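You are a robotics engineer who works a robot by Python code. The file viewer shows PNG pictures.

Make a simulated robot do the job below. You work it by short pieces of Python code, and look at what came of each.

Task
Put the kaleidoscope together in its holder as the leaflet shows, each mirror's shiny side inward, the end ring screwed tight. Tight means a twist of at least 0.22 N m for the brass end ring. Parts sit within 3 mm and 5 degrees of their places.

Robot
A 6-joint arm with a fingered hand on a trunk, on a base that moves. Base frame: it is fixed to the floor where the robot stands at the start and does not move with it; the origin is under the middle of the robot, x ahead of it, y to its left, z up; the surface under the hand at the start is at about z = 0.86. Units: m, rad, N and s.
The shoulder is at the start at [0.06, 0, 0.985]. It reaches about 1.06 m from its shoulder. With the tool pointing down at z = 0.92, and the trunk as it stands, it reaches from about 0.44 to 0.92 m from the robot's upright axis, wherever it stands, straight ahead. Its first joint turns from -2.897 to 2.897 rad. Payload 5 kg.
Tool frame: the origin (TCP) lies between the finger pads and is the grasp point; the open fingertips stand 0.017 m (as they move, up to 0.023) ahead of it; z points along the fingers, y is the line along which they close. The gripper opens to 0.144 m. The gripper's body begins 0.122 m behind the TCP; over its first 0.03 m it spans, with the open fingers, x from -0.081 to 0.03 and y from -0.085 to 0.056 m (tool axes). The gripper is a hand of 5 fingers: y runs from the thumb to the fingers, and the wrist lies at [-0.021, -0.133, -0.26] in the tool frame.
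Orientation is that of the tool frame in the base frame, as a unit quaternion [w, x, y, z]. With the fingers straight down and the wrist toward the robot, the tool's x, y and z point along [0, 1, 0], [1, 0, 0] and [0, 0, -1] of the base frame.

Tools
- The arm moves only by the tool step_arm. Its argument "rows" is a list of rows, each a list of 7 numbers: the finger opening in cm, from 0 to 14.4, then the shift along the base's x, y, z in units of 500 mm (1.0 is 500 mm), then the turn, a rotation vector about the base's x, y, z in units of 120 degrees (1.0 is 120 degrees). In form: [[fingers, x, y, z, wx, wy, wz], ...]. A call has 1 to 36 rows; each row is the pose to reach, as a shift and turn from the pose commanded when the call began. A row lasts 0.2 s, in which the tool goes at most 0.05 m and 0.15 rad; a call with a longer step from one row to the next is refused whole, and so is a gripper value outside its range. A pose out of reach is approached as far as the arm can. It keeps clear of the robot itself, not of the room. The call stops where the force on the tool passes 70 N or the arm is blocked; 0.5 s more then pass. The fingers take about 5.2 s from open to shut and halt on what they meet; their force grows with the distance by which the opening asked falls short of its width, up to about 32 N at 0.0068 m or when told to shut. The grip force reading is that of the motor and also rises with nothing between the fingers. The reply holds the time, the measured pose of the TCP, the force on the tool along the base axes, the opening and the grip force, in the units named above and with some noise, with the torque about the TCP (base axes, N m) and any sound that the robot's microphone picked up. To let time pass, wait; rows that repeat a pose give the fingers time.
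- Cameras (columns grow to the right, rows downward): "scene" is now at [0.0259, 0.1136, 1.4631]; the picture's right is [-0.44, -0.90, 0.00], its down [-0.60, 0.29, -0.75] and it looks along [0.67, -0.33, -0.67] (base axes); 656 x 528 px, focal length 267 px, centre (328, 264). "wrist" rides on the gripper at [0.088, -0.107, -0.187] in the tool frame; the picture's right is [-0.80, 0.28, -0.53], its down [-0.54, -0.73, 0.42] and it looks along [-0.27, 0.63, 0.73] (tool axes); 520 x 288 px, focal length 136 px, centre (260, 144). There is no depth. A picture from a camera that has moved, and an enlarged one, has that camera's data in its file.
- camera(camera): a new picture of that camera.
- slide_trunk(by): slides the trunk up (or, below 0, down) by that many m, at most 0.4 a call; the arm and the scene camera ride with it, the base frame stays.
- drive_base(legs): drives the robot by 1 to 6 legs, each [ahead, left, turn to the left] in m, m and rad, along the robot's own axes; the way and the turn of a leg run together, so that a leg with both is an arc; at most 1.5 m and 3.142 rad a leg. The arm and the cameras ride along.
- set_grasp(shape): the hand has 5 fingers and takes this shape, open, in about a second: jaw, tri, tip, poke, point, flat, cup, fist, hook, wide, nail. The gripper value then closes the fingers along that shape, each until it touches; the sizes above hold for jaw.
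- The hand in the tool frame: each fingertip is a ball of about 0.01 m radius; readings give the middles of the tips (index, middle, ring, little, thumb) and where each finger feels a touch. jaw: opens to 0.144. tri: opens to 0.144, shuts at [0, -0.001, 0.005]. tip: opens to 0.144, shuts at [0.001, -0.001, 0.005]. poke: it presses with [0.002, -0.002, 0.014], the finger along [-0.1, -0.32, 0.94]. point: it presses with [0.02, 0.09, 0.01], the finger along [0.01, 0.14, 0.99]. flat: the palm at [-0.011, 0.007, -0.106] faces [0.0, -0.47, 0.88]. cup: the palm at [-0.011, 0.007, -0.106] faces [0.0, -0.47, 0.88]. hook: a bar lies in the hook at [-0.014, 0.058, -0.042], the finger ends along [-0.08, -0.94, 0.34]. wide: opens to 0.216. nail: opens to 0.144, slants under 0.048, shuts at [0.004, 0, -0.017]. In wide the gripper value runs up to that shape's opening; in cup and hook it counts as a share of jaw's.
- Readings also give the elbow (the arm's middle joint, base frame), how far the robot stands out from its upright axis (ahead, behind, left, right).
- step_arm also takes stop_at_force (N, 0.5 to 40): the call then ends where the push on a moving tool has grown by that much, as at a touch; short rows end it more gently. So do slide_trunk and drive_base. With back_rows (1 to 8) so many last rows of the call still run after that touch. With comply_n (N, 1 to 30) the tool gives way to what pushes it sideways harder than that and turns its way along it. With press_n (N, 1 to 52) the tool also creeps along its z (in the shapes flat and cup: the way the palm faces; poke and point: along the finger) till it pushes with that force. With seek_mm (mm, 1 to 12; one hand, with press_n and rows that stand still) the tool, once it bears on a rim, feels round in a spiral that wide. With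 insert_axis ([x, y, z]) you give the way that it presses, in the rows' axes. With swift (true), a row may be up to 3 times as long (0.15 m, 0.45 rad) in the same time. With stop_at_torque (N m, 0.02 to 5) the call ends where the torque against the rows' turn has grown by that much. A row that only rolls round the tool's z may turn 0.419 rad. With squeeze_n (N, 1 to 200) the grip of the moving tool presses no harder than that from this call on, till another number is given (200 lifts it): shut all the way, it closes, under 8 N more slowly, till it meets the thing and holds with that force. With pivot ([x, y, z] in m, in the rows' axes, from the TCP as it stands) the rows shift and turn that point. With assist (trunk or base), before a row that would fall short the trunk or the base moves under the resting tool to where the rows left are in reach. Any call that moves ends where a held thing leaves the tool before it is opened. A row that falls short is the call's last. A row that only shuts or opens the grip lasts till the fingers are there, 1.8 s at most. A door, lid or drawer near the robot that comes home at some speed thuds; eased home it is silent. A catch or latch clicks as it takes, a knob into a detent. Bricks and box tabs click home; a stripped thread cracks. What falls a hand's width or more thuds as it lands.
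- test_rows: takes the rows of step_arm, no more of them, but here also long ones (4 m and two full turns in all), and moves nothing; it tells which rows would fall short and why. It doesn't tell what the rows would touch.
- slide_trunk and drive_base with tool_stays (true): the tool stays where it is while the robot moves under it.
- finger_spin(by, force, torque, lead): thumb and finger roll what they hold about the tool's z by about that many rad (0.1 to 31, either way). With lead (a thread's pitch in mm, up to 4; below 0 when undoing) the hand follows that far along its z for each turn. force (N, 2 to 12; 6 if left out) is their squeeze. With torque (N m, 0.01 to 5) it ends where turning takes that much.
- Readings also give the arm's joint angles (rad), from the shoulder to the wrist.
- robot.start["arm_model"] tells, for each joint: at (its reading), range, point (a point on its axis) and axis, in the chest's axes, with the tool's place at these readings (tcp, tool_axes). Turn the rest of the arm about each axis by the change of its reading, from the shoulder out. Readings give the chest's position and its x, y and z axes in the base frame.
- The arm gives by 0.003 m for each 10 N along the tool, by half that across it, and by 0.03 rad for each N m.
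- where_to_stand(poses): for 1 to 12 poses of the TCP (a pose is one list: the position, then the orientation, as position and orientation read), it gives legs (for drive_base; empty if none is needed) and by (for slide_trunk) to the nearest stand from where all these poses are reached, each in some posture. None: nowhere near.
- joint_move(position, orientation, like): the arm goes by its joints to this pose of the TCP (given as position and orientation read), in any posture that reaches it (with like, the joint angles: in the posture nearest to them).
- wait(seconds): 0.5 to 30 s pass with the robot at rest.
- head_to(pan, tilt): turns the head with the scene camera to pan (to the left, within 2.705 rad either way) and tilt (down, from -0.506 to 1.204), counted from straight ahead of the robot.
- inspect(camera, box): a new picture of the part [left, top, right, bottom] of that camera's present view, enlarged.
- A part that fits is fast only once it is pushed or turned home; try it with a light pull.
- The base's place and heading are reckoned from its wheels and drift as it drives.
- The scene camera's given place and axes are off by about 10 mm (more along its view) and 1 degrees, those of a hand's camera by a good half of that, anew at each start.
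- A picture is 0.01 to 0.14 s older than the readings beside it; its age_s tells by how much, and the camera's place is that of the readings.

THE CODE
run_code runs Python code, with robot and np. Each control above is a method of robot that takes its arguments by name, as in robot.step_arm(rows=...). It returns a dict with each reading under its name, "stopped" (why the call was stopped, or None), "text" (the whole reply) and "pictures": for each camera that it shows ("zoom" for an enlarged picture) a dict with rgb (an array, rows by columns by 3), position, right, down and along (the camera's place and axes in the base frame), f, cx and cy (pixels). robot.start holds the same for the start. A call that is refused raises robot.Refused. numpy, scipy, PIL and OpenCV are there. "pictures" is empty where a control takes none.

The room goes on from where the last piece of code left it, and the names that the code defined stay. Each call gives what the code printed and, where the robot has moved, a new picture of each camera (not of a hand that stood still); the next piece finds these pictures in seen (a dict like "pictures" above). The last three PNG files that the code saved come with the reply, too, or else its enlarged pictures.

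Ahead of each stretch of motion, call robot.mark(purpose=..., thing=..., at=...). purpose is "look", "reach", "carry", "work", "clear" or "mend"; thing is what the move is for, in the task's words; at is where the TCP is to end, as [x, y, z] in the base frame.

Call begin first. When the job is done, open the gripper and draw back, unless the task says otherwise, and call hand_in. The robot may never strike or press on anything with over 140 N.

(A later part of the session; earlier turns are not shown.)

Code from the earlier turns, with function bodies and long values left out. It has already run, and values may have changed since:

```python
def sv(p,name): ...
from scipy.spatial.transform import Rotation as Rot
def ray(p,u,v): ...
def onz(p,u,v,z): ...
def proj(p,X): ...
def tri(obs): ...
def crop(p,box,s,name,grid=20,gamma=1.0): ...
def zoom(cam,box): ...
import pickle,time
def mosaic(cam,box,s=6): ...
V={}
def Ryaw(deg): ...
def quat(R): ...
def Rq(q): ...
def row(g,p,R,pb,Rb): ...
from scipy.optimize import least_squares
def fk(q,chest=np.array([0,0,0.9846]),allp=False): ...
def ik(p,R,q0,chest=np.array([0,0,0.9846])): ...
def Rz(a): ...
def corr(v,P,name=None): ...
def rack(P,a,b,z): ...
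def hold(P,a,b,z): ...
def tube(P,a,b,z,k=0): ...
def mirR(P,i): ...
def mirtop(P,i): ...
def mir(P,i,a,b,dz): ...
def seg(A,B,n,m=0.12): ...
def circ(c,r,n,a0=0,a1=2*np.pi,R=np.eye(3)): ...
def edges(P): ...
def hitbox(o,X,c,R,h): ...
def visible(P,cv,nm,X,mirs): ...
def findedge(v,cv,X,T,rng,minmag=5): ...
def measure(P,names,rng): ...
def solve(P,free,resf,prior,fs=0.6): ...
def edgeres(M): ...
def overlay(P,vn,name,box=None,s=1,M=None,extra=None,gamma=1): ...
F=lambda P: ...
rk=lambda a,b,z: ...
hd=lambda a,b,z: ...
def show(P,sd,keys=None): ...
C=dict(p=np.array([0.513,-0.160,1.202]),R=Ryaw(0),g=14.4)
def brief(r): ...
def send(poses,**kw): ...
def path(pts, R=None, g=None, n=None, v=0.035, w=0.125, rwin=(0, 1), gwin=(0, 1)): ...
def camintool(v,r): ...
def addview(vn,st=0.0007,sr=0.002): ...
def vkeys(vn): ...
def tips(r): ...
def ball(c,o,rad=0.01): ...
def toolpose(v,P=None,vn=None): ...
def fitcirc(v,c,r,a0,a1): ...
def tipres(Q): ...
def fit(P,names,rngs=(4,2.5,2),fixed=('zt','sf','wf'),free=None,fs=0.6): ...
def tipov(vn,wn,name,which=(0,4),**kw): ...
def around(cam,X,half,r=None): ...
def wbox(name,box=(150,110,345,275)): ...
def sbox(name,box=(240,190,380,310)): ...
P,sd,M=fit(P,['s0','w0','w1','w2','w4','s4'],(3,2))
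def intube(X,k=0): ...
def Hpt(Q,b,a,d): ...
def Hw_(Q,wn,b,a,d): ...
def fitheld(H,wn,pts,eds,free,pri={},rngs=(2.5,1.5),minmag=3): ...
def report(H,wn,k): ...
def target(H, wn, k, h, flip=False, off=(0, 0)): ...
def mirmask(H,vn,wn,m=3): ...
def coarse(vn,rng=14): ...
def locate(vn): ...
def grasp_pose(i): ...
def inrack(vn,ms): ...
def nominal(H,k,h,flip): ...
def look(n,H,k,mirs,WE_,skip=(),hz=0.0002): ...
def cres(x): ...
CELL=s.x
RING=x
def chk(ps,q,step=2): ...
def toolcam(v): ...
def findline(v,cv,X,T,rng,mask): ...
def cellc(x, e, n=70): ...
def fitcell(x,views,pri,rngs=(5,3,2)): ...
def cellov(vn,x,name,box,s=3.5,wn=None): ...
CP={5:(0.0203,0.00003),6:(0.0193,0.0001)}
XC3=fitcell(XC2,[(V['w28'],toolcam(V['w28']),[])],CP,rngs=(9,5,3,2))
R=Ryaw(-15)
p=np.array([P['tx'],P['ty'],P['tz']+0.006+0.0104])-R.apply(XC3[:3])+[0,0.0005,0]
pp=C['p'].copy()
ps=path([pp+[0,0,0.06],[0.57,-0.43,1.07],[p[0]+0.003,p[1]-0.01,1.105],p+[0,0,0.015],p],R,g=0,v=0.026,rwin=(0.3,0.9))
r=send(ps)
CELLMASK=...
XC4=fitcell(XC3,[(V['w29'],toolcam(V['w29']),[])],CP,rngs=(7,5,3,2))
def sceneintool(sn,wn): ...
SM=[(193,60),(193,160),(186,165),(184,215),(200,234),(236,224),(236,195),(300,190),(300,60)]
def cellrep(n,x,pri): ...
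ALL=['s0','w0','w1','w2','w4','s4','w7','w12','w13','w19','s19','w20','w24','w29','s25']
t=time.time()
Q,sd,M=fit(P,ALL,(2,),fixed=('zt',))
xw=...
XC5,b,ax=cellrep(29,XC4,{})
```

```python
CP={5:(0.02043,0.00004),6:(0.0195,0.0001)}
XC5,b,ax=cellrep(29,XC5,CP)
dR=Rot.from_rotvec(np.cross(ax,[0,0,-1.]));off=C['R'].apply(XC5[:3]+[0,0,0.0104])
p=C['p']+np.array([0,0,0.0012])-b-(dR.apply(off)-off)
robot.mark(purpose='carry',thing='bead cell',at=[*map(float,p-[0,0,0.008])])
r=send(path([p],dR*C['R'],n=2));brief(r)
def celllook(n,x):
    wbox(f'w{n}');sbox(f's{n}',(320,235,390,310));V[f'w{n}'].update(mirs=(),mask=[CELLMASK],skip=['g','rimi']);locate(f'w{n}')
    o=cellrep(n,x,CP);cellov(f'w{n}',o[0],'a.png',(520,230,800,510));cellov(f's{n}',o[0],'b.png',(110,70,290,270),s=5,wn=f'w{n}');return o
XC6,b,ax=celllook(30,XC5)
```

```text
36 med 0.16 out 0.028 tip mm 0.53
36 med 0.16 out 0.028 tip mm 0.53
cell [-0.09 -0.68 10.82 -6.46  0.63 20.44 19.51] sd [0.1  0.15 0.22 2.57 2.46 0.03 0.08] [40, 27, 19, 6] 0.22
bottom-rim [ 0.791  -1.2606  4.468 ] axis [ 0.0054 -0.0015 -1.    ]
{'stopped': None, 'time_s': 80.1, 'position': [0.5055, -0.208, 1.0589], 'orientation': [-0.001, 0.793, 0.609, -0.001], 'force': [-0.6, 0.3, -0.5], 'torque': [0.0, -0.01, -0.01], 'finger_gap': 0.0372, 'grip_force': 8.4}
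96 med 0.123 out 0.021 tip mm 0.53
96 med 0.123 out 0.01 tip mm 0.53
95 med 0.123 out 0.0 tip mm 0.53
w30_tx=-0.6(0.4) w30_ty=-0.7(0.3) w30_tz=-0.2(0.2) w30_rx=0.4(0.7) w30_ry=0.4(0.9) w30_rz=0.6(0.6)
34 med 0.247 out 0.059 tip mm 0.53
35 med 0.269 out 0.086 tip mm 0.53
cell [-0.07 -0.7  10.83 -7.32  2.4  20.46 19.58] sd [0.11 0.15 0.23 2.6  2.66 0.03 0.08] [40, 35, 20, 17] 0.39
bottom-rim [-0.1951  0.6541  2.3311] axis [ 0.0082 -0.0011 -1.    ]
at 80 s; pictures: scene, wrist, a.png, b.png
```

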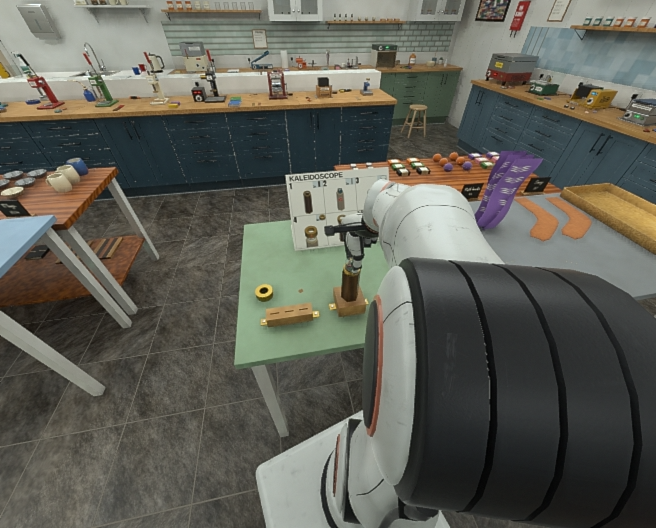

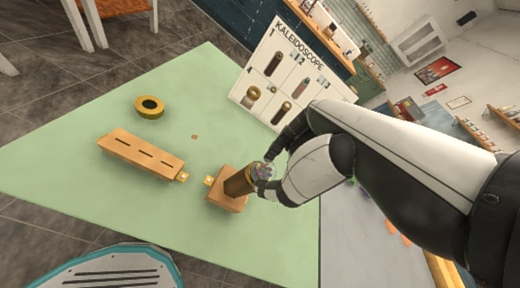

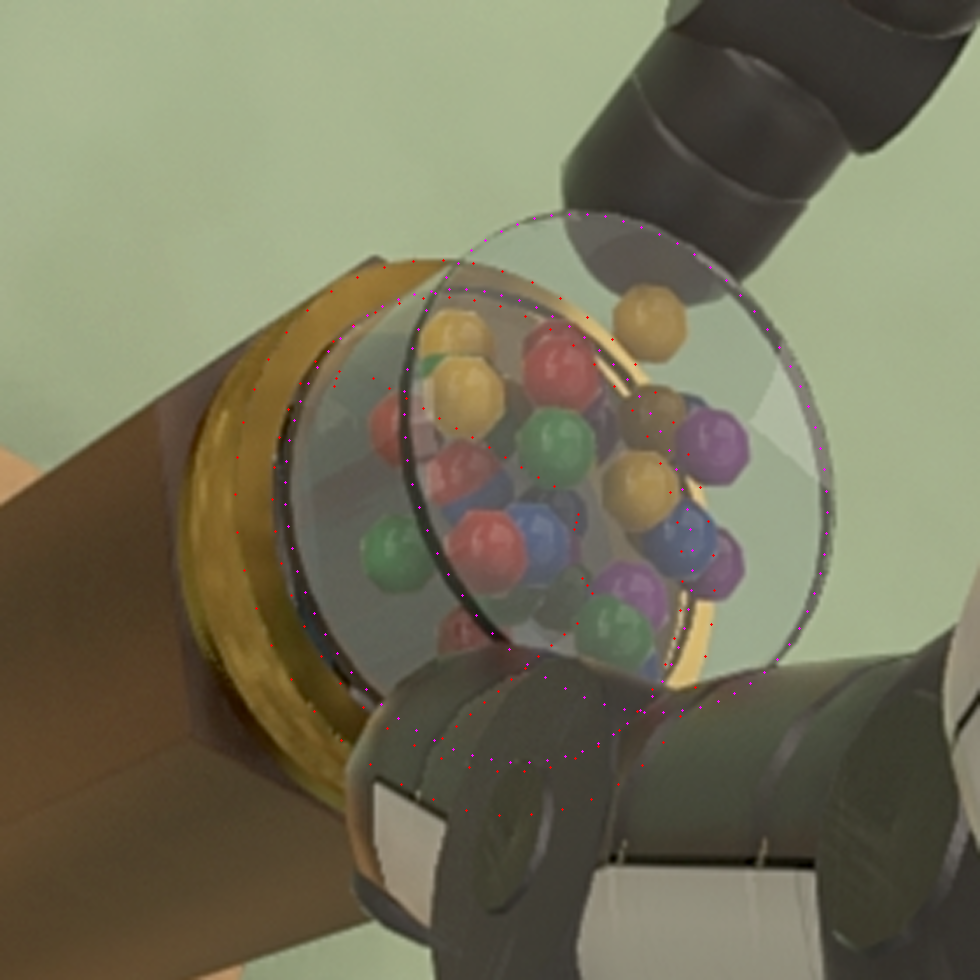

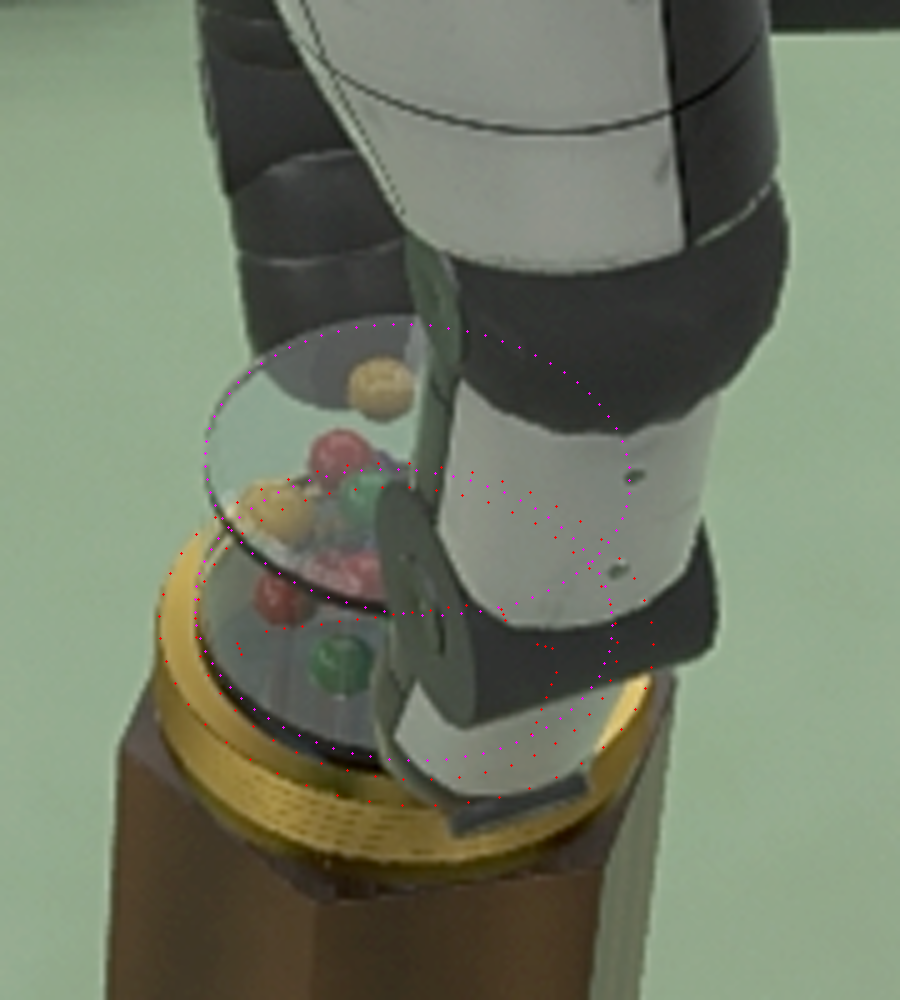

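```python
p=C['p']+np.array([0.00015,-0.00045,0]);Cb=dict(C)
robot.mark(purpose='carry',thing='bead cell',at=[*map(float,p-[0,0,0.009])])
r=send([(0,p-[0,0,d],C['R']) for d in (0.0008,0.0018,0.0028,0.004,0.0055,0.0073,0.009)],stop_at_force=3);print(r['text'])
XC7,b,ax=celllook(31,XC6)
```

```text
time_s: 81.9
position: [0.5056, -0.2087, 1.0494]
orientation: [-0.001, 0.793, 0.609, -0.001]
force: [0.5, -0.3, -0.5]
torque: [-0.03, 0.0, -0.01]
finger_gap: 0.0372
grip_force: 8.4
shape: tip
fingertips: [[-0.0001, 0.0276, 0.0059], [-0.012, -0.0029, -0.0837], [-0.0354, -0.0068, -0.0936], [-0.0539, -0.0086, -0.0995], [-0.0001, -0.0307, 0.0042]]
touch: [[-0.0001, 0.0185, 0.0058], -, -, -, [-0.0007, -0.0209, 0.0041]]
joint angles: [0.56, -0.155, 0.0, 2.196, 0.223, 0.59, -0.723]
elbow: [0.0455, 0.0086, 1.4604]
joints allow a turn about the tool's z of: [0.0, -1.745]
trunk travel left (down, up): [-0.514, 0.076]
robot x, y, heading: [-0.0022, -0.0007, 0.001]
stands out: [0.572, 0.319, 0.319, 0.319]
chest position: [-0.0002, 0.0, 1.1046]
chest axes: [[1.0, 0.0, -0.0004], [0.0, 1.0, 0.0001], [0.0004, -0.0001, 1.0]]
head pan, tilt: [-0.459, 0.728]
83 med 0.1 out 0.024 tip mm 0.53
83 med 0.098 out 0.024 tip mm 0.53
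83 med 0.098 out 0.024 tip mm 0.53
w31_tx=-0.1(0.5) w31_ty=0.2(0.5) w31_tz=-0.3(0.3) w31_rx=-0.4(1.4) w31_ry=0.4(1.5) w31_rz=-0.4(0.7)
30 med 0.321 out 0.1 tip mm 0.53
31 med 0.369 out 0.097 tip mm 0.53
cell [-0.21 -0.57 10.97 -8.25  0.51 20.43 19.49] sd [0.14 0.19 0.28 3.05 3.81 0.04 0.09] [39, 8, 19, 3] 0.4
bottom-rim [ 0.5679  0.085  -7.3655] axis [ 0.008  -0.0039 -1.    ]
at 82 s; pictures: scene, wrist, a.png, b.png
```

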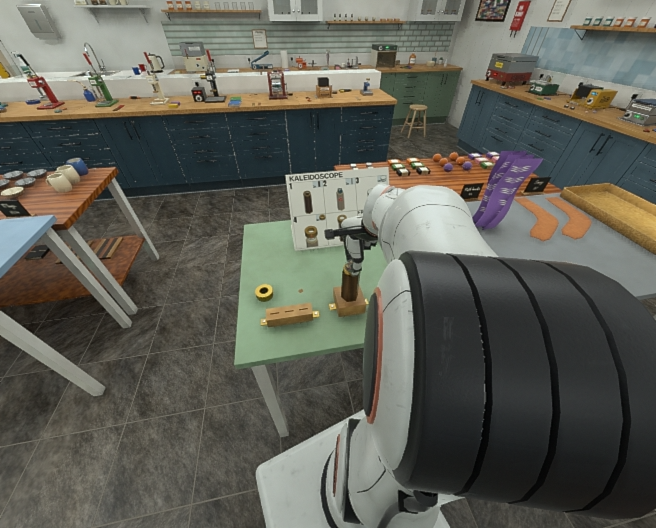

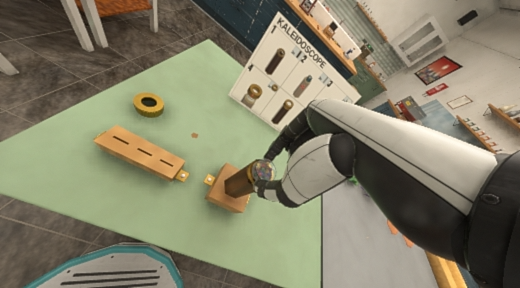

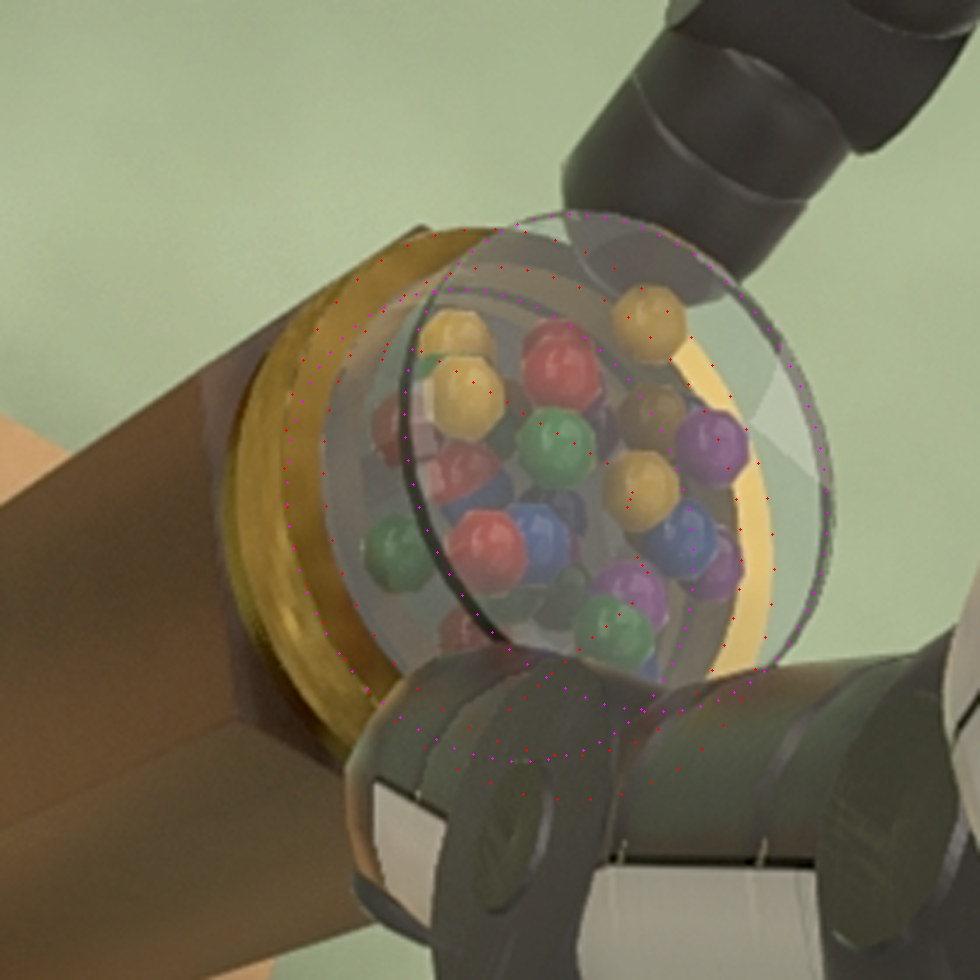

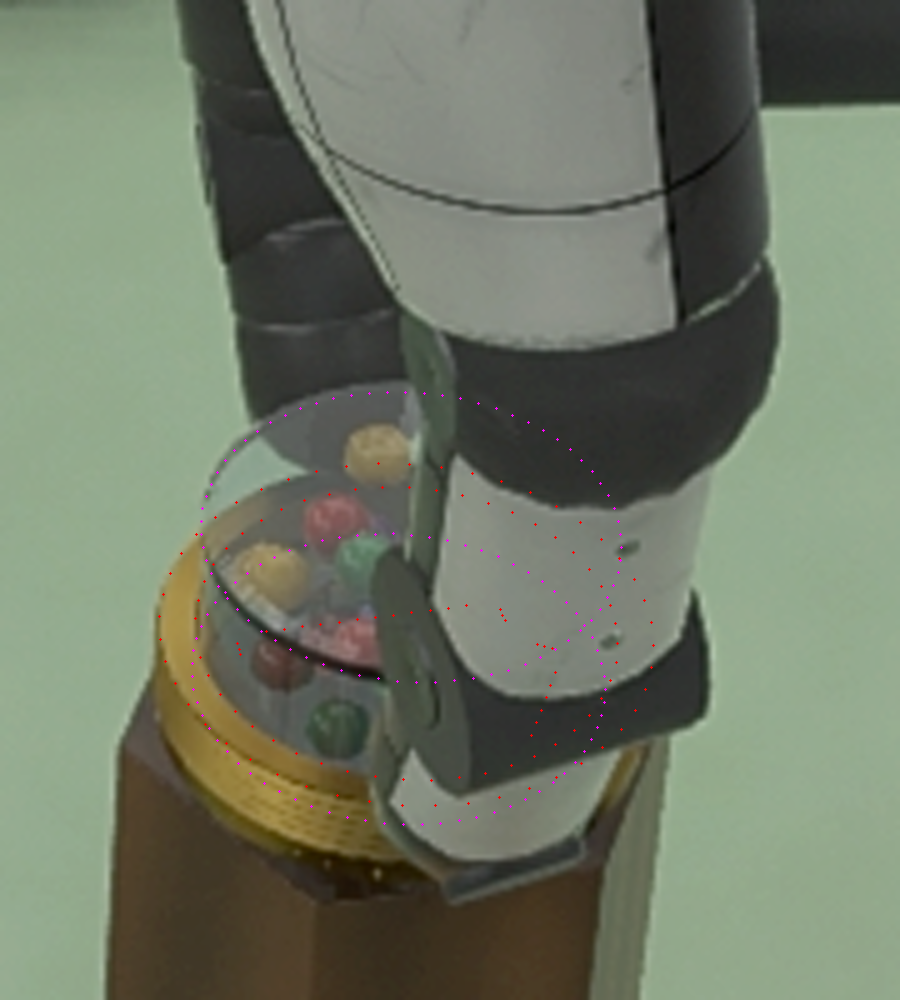

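```python
robot.mark(purpose='clear',thing='bead cell',at=[*map(float,C['p'])])
r=send([(5.4,C['p'],C['R'])]);print(r['text'])
wbox('w32',(90,80,345,275));sbox('s32',(240,235,390,335));V['w32'].update(mirs=(),mask=[(np.array(CELLMASK)+[360,180]).tolist()],skip=['g','rimi']);locate('w32');V['s32']['mirs']=()
x=XC7.copy();x[2]+=0.0035;x=fitcell(x,[(V['w32'],toolcam(V['w32']),[])],CP,rngs=(6,4,2))
p,R=toolpose(V['w32'],P,'w32');print('cell bottom - rim',1000*(p+R@(x[:3]+[0,0,0.0104])-tube(P,0,0,P['tz'])))
cellov('w32',x,'a.png',(880,410,1160,690));overlay(P,'s32','b.png',extra=circ(RING[:3],RING[3],40)[0])
Rr=Ryaw(-40);pr_=np.array([RING[0],RING[1],0.8845])-Rr.apply([0.0002,-0.0008,0]);pp=C['p'].copy()
ps=path([[pp[0],pp[1],1.095],[0.57,-0.11,1.085],[pr_[0],pr_[1],1.0],pr_+[0,0,0.034]],Rr,g=7.8,v=0.028,rwin=(0.08,0.6),gwin=(0.1,0.4))
chk(ps+[(7.8,pr_,Rr)],r['joint angles'])
```

```text
time_s: 83.6
position: [0.5056, -0.2087, 1.0495]
orientation: [-0.001, 0.793, 0.609, -0.001]
force: [0.1, 0.6, 0.5]
mean force: [0.2, -0.08, -0.08]
torque: [0.01, 0.0, -0.01]
finger_gap: 0.0543
grip_force: 0.2
shape: tip
fingertips: [[-0.0006, 0.0368, 0.0054], [-0.014, -0.006, -0.0681], [-0.0345, -0.0109, -0.0788], [-0.0525, -0.0111, -0.0891], [-0.0001, -0.0387, 0.0042]]
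joint angles: [0.56, -0.155, 0.0, 2.196, 0.223, 0.59, -0.723]
elbow: [0.0455, 0.0086, 1.4604]
joints allow a turn about the tool's z of: [0.0, -1.745]
trunk travel left (down, up): [-0.514, 0.076]
robot x, y, heading: [-0.0022, -0.0007, 0.001]
stands out: [0.579, 0.319, 0.319, 0.319]
chest position: [-0.0002, 0.0, 1.1046]
chest axes: [[1.0, 0.0, -0.0004], [0.0, 1.0, 0.0001], [0.0004, -0.0001, 1.0]]
head pan, tilt: [-0.459, 0.728]
114 med 0.123 out 0.018 tip mm 0.53
114 med 0.124 out 0.018 tip mm 0.53
114 med 0.115 out 0.018 tip mm 0.53
w32_tx=0.0(0.5) w32_ty=0.0(0.3) w32_tz=-0.1(0.2) w32_rx=-0.1(0.8) w32_ry=0.8(1.4) w32_rz=-0.0(0.4)
cell [-0.6  -0.99 13.44 -2.34  3.24 20.43 19.47] sd [0.27 0.31 0.51 3.71 3.63 0.04 0.09] [56, 7] 0.22
cell bottom - rim [-0.0388 -0.1273 -9.6612]
every row is in reach 18
5.4 [ 0.505 -0.209  1.058] [ 0.56 -0.16  0.    2.18  0.19  0.62 -0.71] 0.0 cam [ 0.43 -0.1   1.25] wrist [ 0.37 -0.2   1.32]
6.0 [ 0.52  -0.186  1.088] [ 0.47 -0.19  0.    2.13  0.    0.67 -0.45] 0.0 cam [ 0.45 -0.07  1.28] wrist [ 0.39 -0.17  1.35]
7.0 [ 0.549 -0.141  1.087] [ 0.29 -0.17  0.    2.11 -0.31  0.66  0.06] 0.0 cam [ 0.49 -0.02  1.27] wrist [ 0.42 -0.11  1.35]
7.8 [ 0.578 -0.098  1.073] [ 0.13 -0.1   0.    2.08 -0.61  0.7   0.51] 0.0 cam [0.53 0.03 1.26] wrist [ 0.45 -0.05  1.33]
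7.8 [ 0.605 -0.057  1.054] [-0.01  0.    0.    2.02 -0.83  0.79  0.86] 0.0 cam [0.57 0.08 1.24] wrist [0.49 0.01 1.31]
7.8 [ 0.631 -0.018  1.029] [-0.11  0.12  0.    1.96 -0.94  0.85  1.06] 0.0 cam [0.61 0.12 1.22] wrist [0.52 0.05 1.29]
7.8 [0.652 0.015 0.993] [-0.18  0.23  0.    1.91 -1.    0.83  1.19] 0.0 cam [0.63 0.15 1.18] wrist [0.54 0.08 1.25]
7.8 [0.664 0.033 0.945] [-0.21  0.33  0.    1.91 -1.07  0.78  1.34] 0.0 cam [0.64 0.17 1.13] wrist [0.55 0.1  1.2 ]
7.8 [0.665 0.035 0.918] [-0.21  0.38  0.    1.91 -1.12  0.74  1.43] 0.0 cam [0.64 0.17 1.11] wrist [0.55 0.1  1.18]
7.8 [0.665 0.035 0.884] [-0.21  0.44  0.    1.93 -1.19  0.69  1.54] 0.0 cam [0.64 0.17 1.07] wrist [0.55 0.1  1.14]
at 84 s; pictures: scene, wrist, a.png, b.png
```

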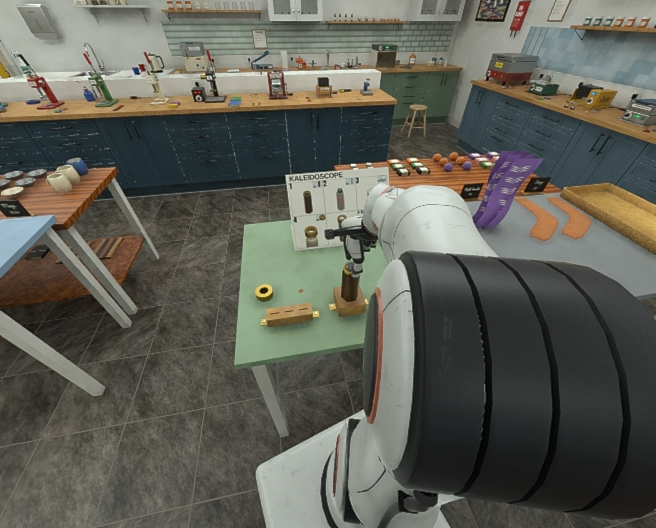

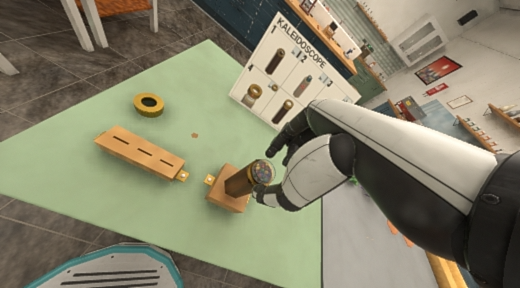

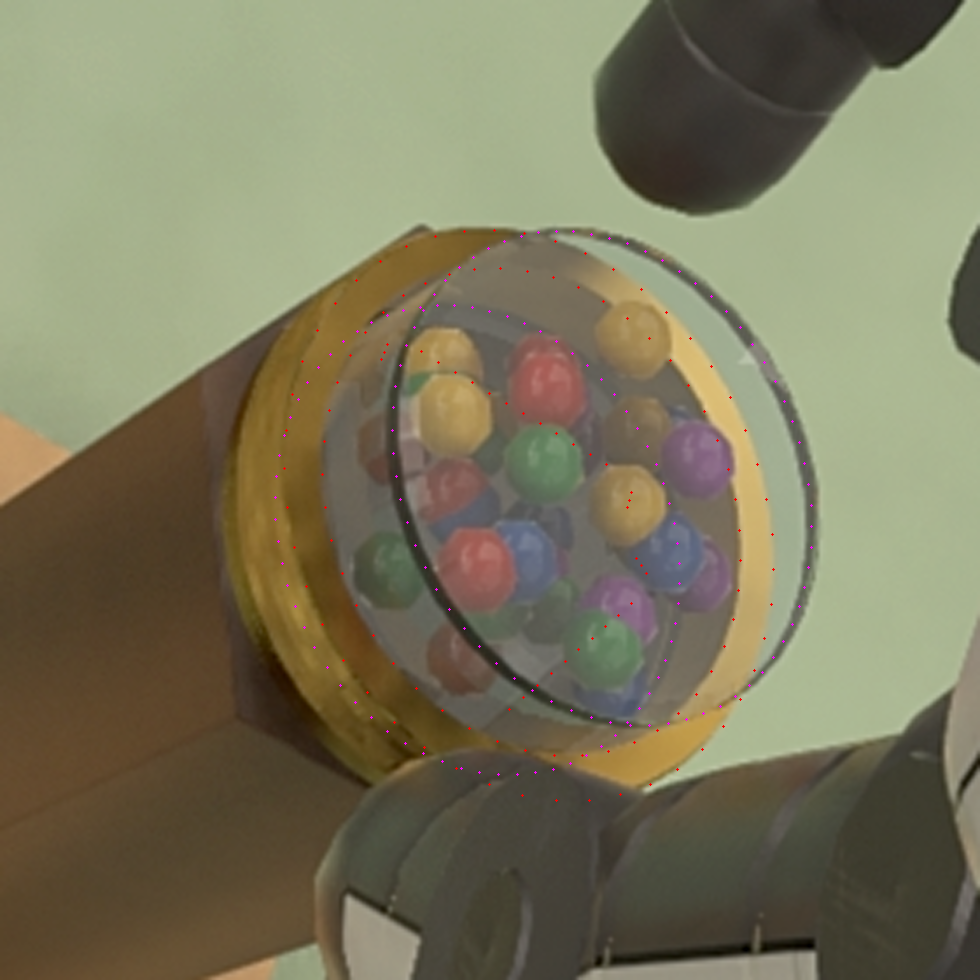

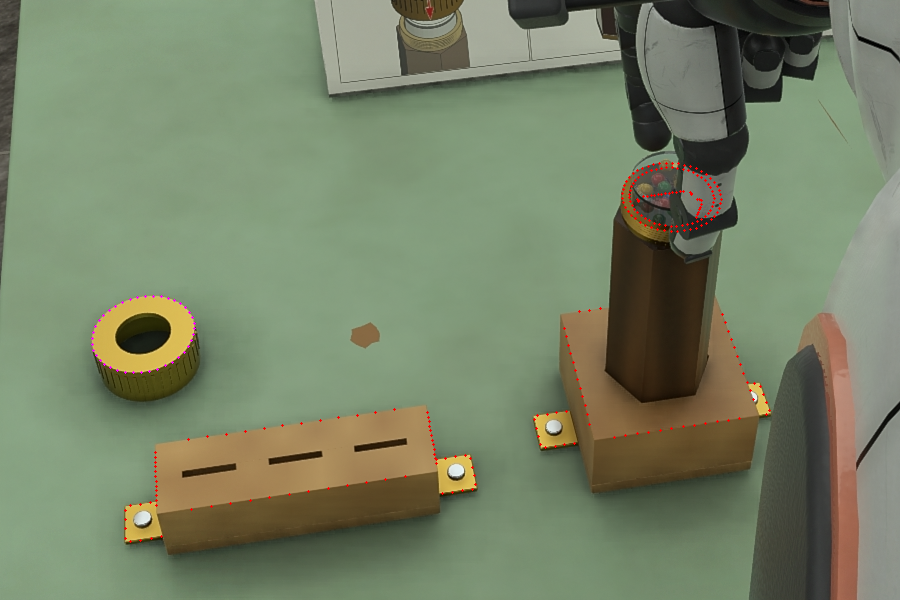

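```python
ps=path([[pp[0],pp[1],1.085],[pp[0]+0.005,pp[1]+0.01,1.105],[0.57,-0.11,1.09],[pr_[0],pr_[1],1.0],pr_+[0,0,0.03]],Rr,g=7.8,v=0.028,rwin=(0.1,0.6),gwin=(0.1,0.4))
robot.mark(purpose='reach',thing='brass end ring',at=[*map(float,pr_)])
r=send(ps);brief(r)
wbox('w33',(200,120,330,240));V['w33']['mirs']=()
def ringc(x,j,n=60):
    R=Rot.from_rotvec([x[3],x[4],0]).as_matrix();return circ(x[:3]+R[:,2]*(x[7] if j==2 else 0),x[6 if j==1 else 5],n,R=R)
def fitring(x,views,pri,rngs=(6,3,2)):
    for rng in rngs:
        L=[]
        for v,cv,mask in views:
            for j in(0,1,2):
                X,T=ringc(x,j);q,n,ok=findedge(v|{'mask':mask},cv,X,T,rng,8)
                if j==2:
                    c=X.mean(0);d=cv['position']-c;d[2]=0;ok&=((X-c)@d/np.linalg.norm(d))>0.012
                L.append((cv,j,q,n,ok))
        def f(x):
            r_=np.concatenate([((proj(cv,ringc(x,j)[0])-q)*n).sum(1)[ok] for cv,j,q,n,ok in L]);return np.r_[np.sign(r_)*np.sqrt(np.log1p((r_/(0.2*rng))**2)),[(x[i]-m)/s for i,(m,s) in pri.items()]]
        s=least_squares(f,x,x_scale=1e-3);x=s.x
    print('ring',(1000*x).round(2),'sd',(1000*np.sqrt(np.diag(np.linalg.pinv(s.jac.T@s.jac)))).round(2),[int(l[4].sum()) for l in L],np.median(abs(s.fun)).round(2));return x
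def ringov(vn,x,name,box,s=3,wn=None):
    p,R=toolpose(V[wn or vn],P,wn or vn);overlay(P,vn,name,box=box,s=s,extra=np.vstack([p+ringc(x,j)[0]@R.T for j in(0,1,2)]),gamma=.8)
pt,Rt=toolpose(V['w33']);x=np.r_[Rt.T@(RING[:3]-pt),0,0,RING[3],RING[4],0.025];print(x*1000)
XR=fitring(x,[(V['w33'],toolcam(V['w33']),[])],{5:(RING[3],0.00005)},rngs=(8,5,3,2));ringov('w33',XR,'a.png',(160,150,500,490))
```

```text
{'stopped': None, 'time_s': 88.4, 'position': [0.6657, 0.0348, 0.9143], 'orientation': [-0.001, 0.907, 0.422, 0.0], 'force': [-1.4, 0.1, -1.2], 'torque': [-0.04, -0.01, -0.02], 'finger_gap': 0.0778, 'grip_force': 0.0}
[ 2.7589 -1.169  28.0624  0.      0.     29.0157 15.6668 25.    ]
ring [ 1.68 -1.28 29.31 -1.92  1.87 29.02 15.82 25.91] sd [0.18 0.22 0.42 2.3  1.99 0.05 0.03 0.17] [54, 60, 21] 0.19
at 88 s; pictures: scene, wrist, a.png
```

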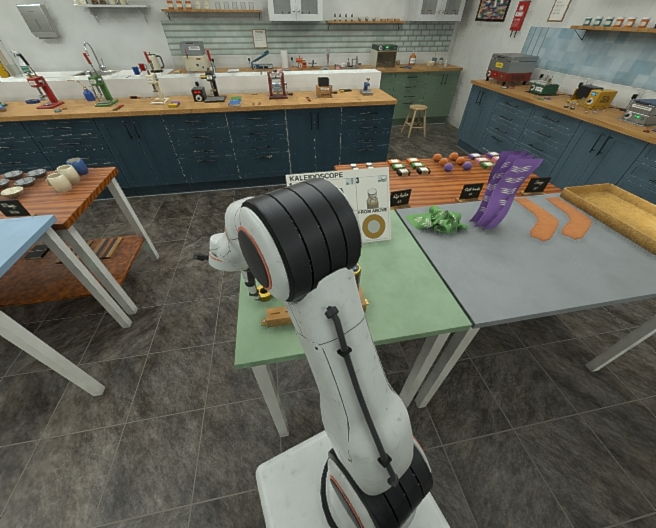

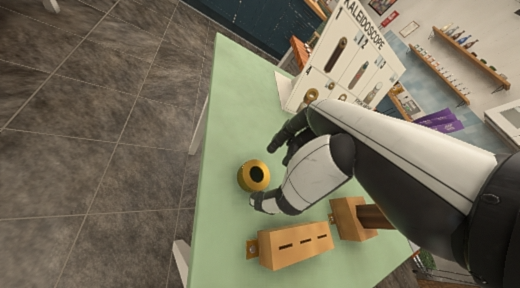

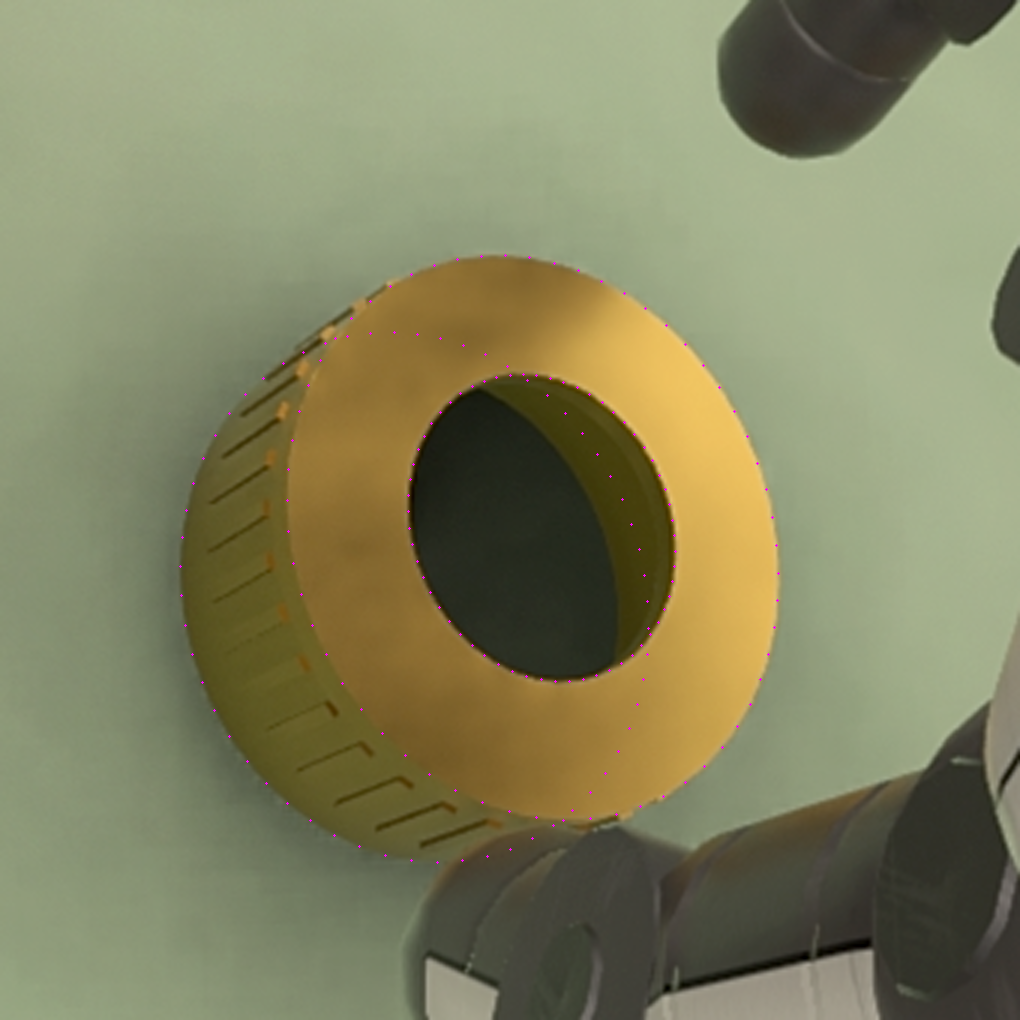

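```python
tc=toolcam(V['w33']);print('inner r',[np.linalg.norm(onz(tc,160+a/3,150+b/3,XR[2]+XR[7])[:2]-XR[:2]) for a,b in[(618,620),(597,500),(540,422)]])
RP={5:(XR[5],0.00003),6:(XR[6],0.00003),7:(XR[7],0.0002)}
want=np.array([0,-0.001,-0.0053]);p=C['p']+C['R'].apply(XR[:3]-want)
robot.mark(purpose='reach',thing='brass end ring',at=[*map(float,p)])
r=send(path([p],g=7.2,n=5));brief(r)
wbox('w34',(200,120,330,240));V['w34']['mirs']=()
x=XR.copy();x[:3]=want;XR2=fitring(x,[(V['w34'],toolcam(V['w34']),[])],RP,rngs=(8,5,3,2));ringov('w34',XR2,'a.png',(200,130,540,470))
```

```text
inner r [np.float64(0.02476852184705171), np.float64(0.025725190209627845), np.float64(0.02572028840075342)]
{'stopped': None, 'time_s': 89.9, 'position': [0.6662, 0.0354, 0.8797], 'orientation': [-0.001, 0.907, 0.422, -0.001], 'force': [0.0, 0.2, -0.2], 'torque': [-0.01, 0.09, 0.02], 'finger_gap': 0.0727, 'grip_force': 0.0}
ring [ 0.47 -0.42 -4.99 -3.74  3.01 29.   15.84 26.02] sd [0.11 0.14 0.22 2.05 1.96 0.03 0.02 0.11] [44, 37, 18] 0.29
at 90 s; pictures: scene, wrist, a.png
```

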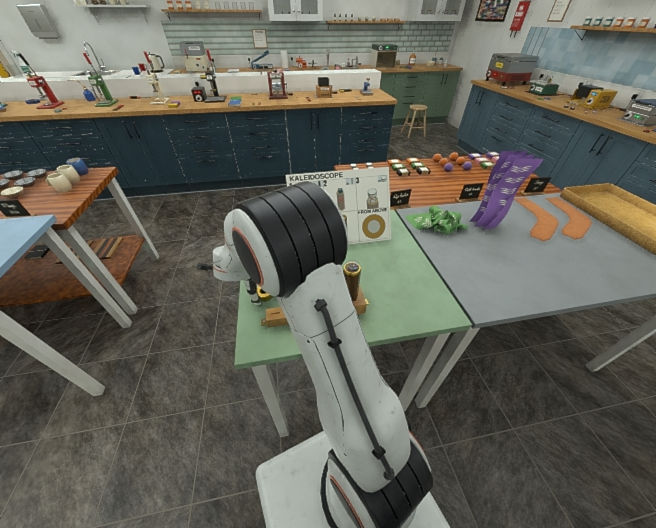

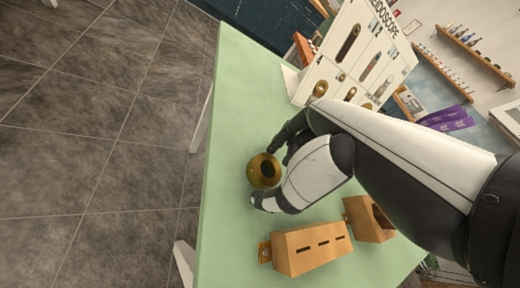

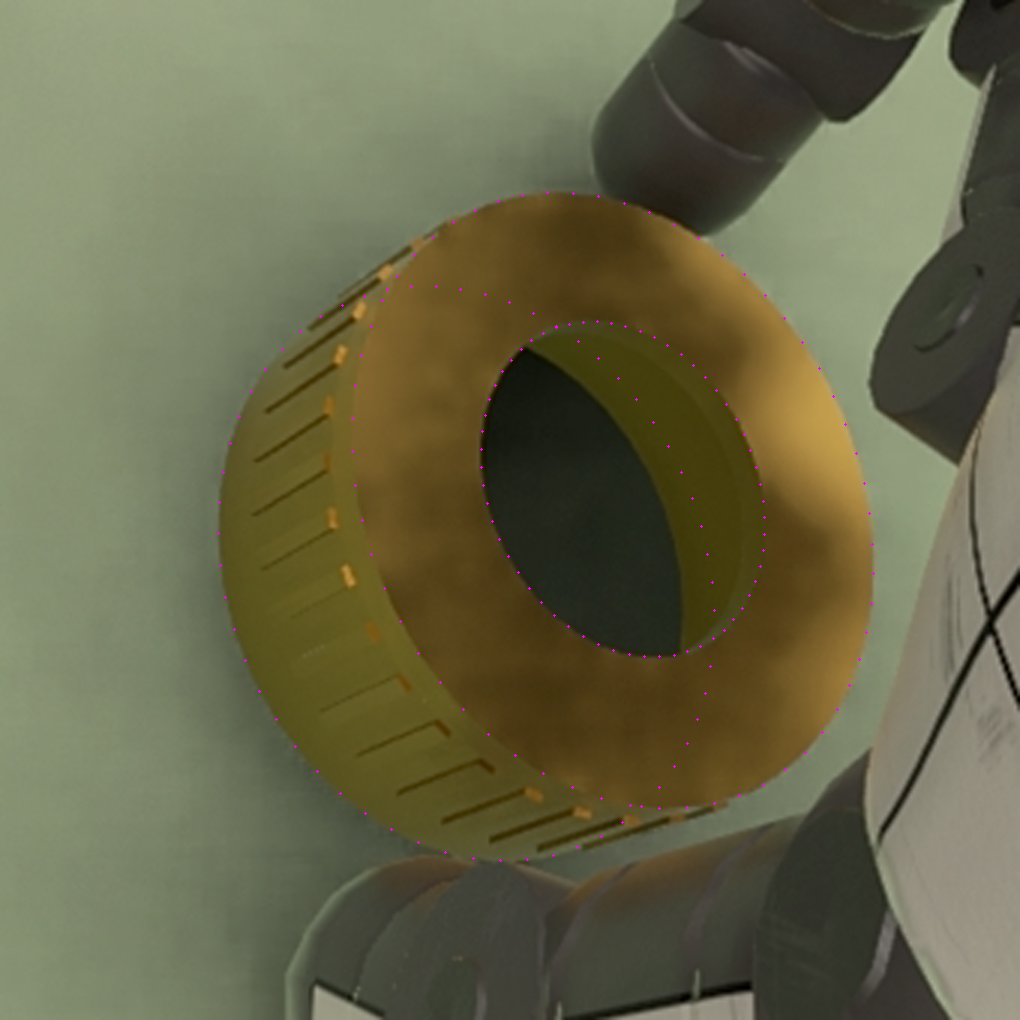

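```python
robot.mark(purpose='reach',thing='brass end ring',at=[*map(float,C['p'])])
r=send([(0,C['p'],C['R'])],squeeze_n=12);print(r['text'])
wbox('w35',(200,120,330,240));V['w35']['mirs']=()
XR3=fitring(XR2,[(V['w35'],toolcam(V['w35']),[[(300,385),(350,370),(500,365),(500,480),(300,480)]])],RP,rngs=(8,5,3,2));ringov('w35',XR3,'a.png',(200,130,540,470))
sbox('s35',(320,235,390,310));V['s35']['mirs']=()
x=np.r_[tube(P,0,0,P['tz']),0,0,0.02043,0.0195]
x=fitcell(x,[(V['s35'],corr(V['s35'],P),[])],CP|{0:(P['tx'],0.0002),1:(P['ty'],0.0002),3:(0,.01),4:(0,.01)});print('centre above rim',x[2]-P['tz'],'centre above table was',xw[2]-0.8615)
overlay(P,'s35','b.png',box=(120,120,270,270),s=6,extra=cellc(x,-1)[0],gamma=.8)
```

```text
time_s: 91.6
position: [0.6659, 0.0355, 0.8793]
orientation: [-0.001, 0.907, 0.422, -0.001]
force: [0.2, 0.7, 0.4]
mean force: [0.05, 0.0, 0.14]
torque: [-0.04, -0.01, 0.04]
finger_gap: 0.0501
grip_force: 12.6
shape: tip
fingertips: [[0.0001, 0.0348, 0.0057], [-0.0113, -0.0065, -0.0754], [-0.035, -0.0098, -0.0867], [-0.0506, -0.0099, -0.0952], [0.0005, -0.0377, 0.004]]
touch: [[0.0008, 0.0268, 0.0053], -, -, -, [-0.0001, -0.029, 0.0043]]
joint angles: [-0.211, 0.44, 0.0, 1.93, -1.196, 0.686, 1.557]
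elbow: [0.2428, 0.0384, 1.4095]
joints allow a turn about the tool's z of: [3.142, -0.524]
trunk travel left (down, up): [-0.514, 0.076]
robot x, y, heading: [-0.0022, -0.0007, 0.001]
stands out: [0.728, 0.319, 0.319, 0.319]
chest position: [0.0008, 0.0009, 1.1049]
chest axes: [[1.0, 0.0, -0.0012], [0.0, 1.0, -0.0006], [0.0012, 0.0006, 1.0]]
head pan, tilt: [-0.459, 0.728]
ring [ 0.64 -0.49 -5.64 -3.31  3.97 28.99 15.85 25.97] sd [0.13 0.17 0.26 2.34 2.13 0.03 0.02 0.13] [32, 51, 14] 0.23
cell [ 503.51 -209.87 1036.18   -4.16   -0.24   20.42   19.52] sd [0.17 0.12 0.2  3.84 3.66 0.03 0.1 ] [4, 63] 0.21
centre above rim 0.0010718157855096333 centre above table was 0.011023361664646014
at 92 s; pictures: scene, wrist, a.png, b.png
```

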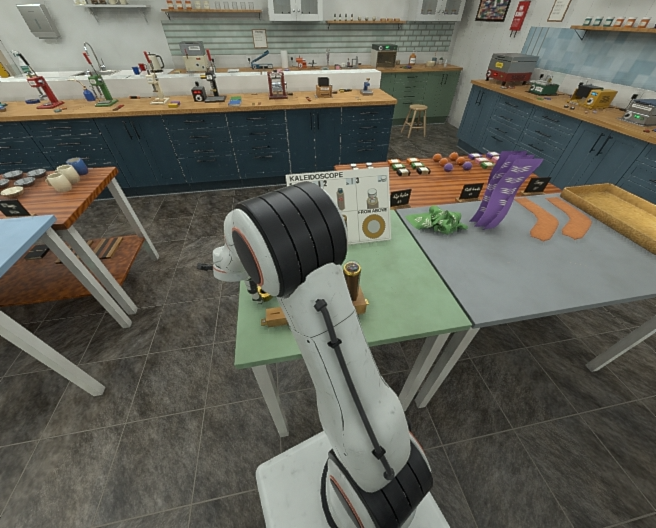

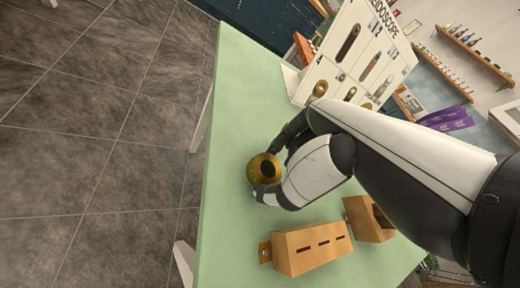

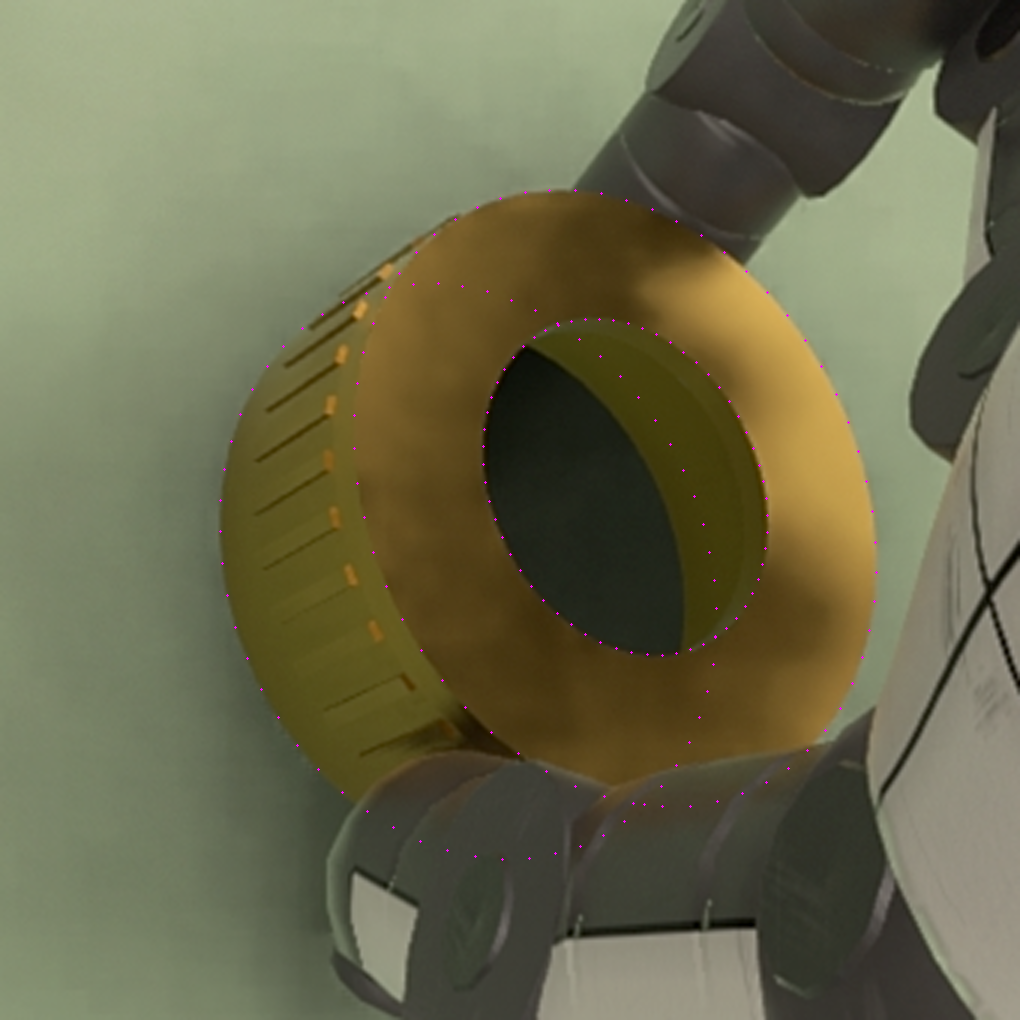

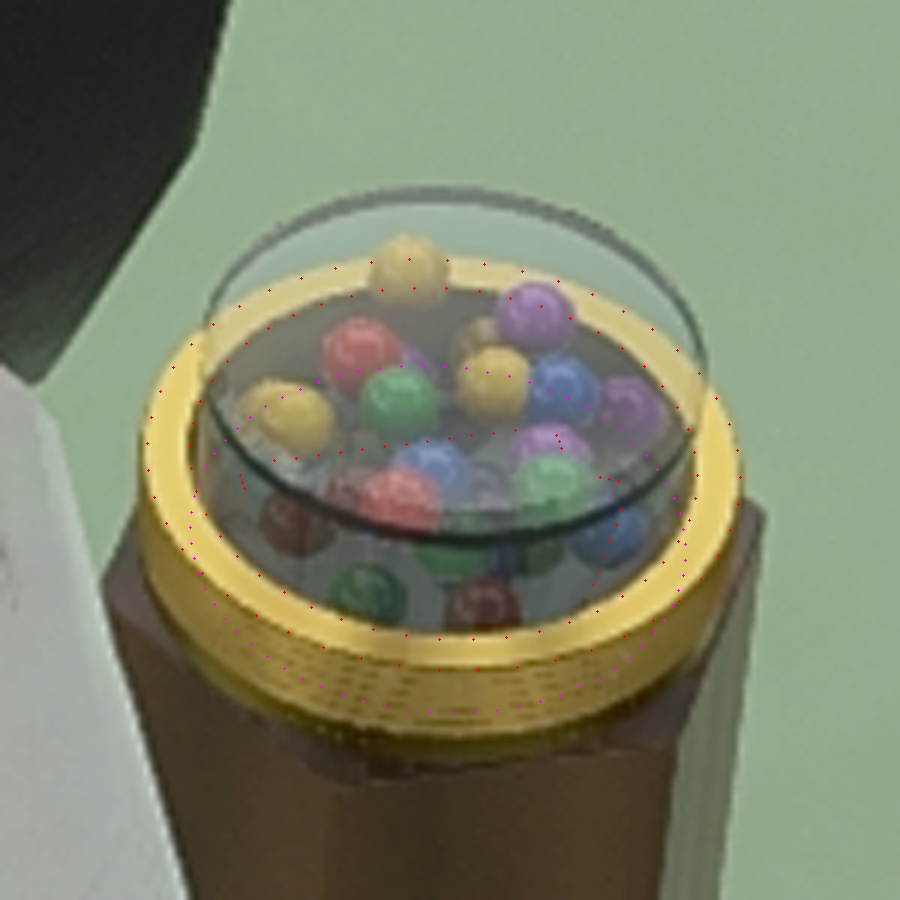

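```python
R=Ryaw(35)*Rot.from_rotvec([XR3[3],XR3[4],0]).inv();p=np.array([P['tx'],P['ty'],P['tz']+0.017])-R.apply(XR3[:3]+[0,0,0.026])
pp=C['p'].copy()
ps=path([pp+[0,0,0.07],[0.63,-0.02,1.09],[p[0]+0.01,p[1]+0.015,1.12],p+[0,0,0.02],p],R,g=0,v=0.026,w=0.1,rwin=(0.35,0.9))
chk(ps,r['joint angles'],2)
```

```text
every row is in reach 24
0.0 [0.666 0.036 0.888] [-0.21  0.43  0.    1.92 -1.18  0.7   1.53] 0.0 cam [0.64 0.17 1.08] wrist [0.55 0.11 1.15]
0.0 [0.664 0.033 0.93 ] [-0.21  0.35  0.    1.91 -1.1   0.75  1.39] 0.0 cam [0.64 0.17 1.12] wrist [0.55 0.1  1.19]
0.0 [0.657 0.023 0.978] [-0.19  0.26  0.    1.91 -1.02  0.82  1.24] 0.0 cam [0.63 0.16 1.17] wrist [0.54 0.09 1.24]
0.0 [0.647 0.006 1.024] [-0.16  0.17  0.    1.9  -0.96  0.88  1.09] 0.0 cam [0.62 0.14 1.21] wrist [0.53 0.08 1.28]
0.0 [ 0.634 -0.014  1.057] [-0.09  0.07  0.    1.94 -0.81  0.8   0.82] 0.0 cam [0.59 0.12 1.24] wrist [0.51 0.04 1.32]
0.0 [ 0.617 -0.039  1.079] [ 0.03 -0.02  0.    1.98 -0.54  0.69  0.4 ] 0.0 cam [0.55 0.08 1.27] wrist [ 0.49 -0.01  1.34]
0.0 [ 0.598 -0.068  1.094] [ 0.16 -0.08  0.    2.01 -0.18  0.66 -0.15] 0.0 cam [0.51 0.04 1.28] wrist [ 0.46 -0.07  1.35]
0.0 [ 0.578 -0.099  1.103] [ 0.31 -0.1   0.    2.    0.13  0.75 -0.72] 0.0 cam [ 0.47 -0.01  1.29] wrist [ 0.45 -0.12  1.36]
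0.0 [ 0.558 -0.13   1.109] [ 0.45 -0.08  0.    1.97  0.3   0.92 -1.2 ] 0.0 cam [ 0.43 -0.07  1.3 ] wrist [ 0.43 -0.18  1.37]
0.0 [ 0.537 -0.161  1.112] [ 0.57 -0.03  0.    1.91  0.33  1.13 -1.58] 0.0 cam [ 0.4  -0.12  1.3 ] wrist [ 0.42 -0.23  1.37]
0.0 [ 0.516 -0.192  1.112] [ 0.67  0.04  0.    1.83  0.29  1.35 -1.9 ] 0.0 cam [ 0.38 -0.18  1.3 ] wrist [ 0.42 -0.28  1.37]
0.0 [ 0.505 -0.21   1.081] [ 0.71  0.07  0.    1.87  0.33  1.33 -1.99] 0.0 cam [ 0.37 -0.2   1.27] wrist [ 0.41 -0.3   1.34]
0.0 [ 0.504 -0.21   1.072] [ 0.72  0.08  0.    1.89  0.34  1.31 -2.  ] 0.0 cam [ 0.37 -0.2   1.26] wrist [ 0.41 -0.3   1.33]
at 92 s; pictures: scene, wrist
```

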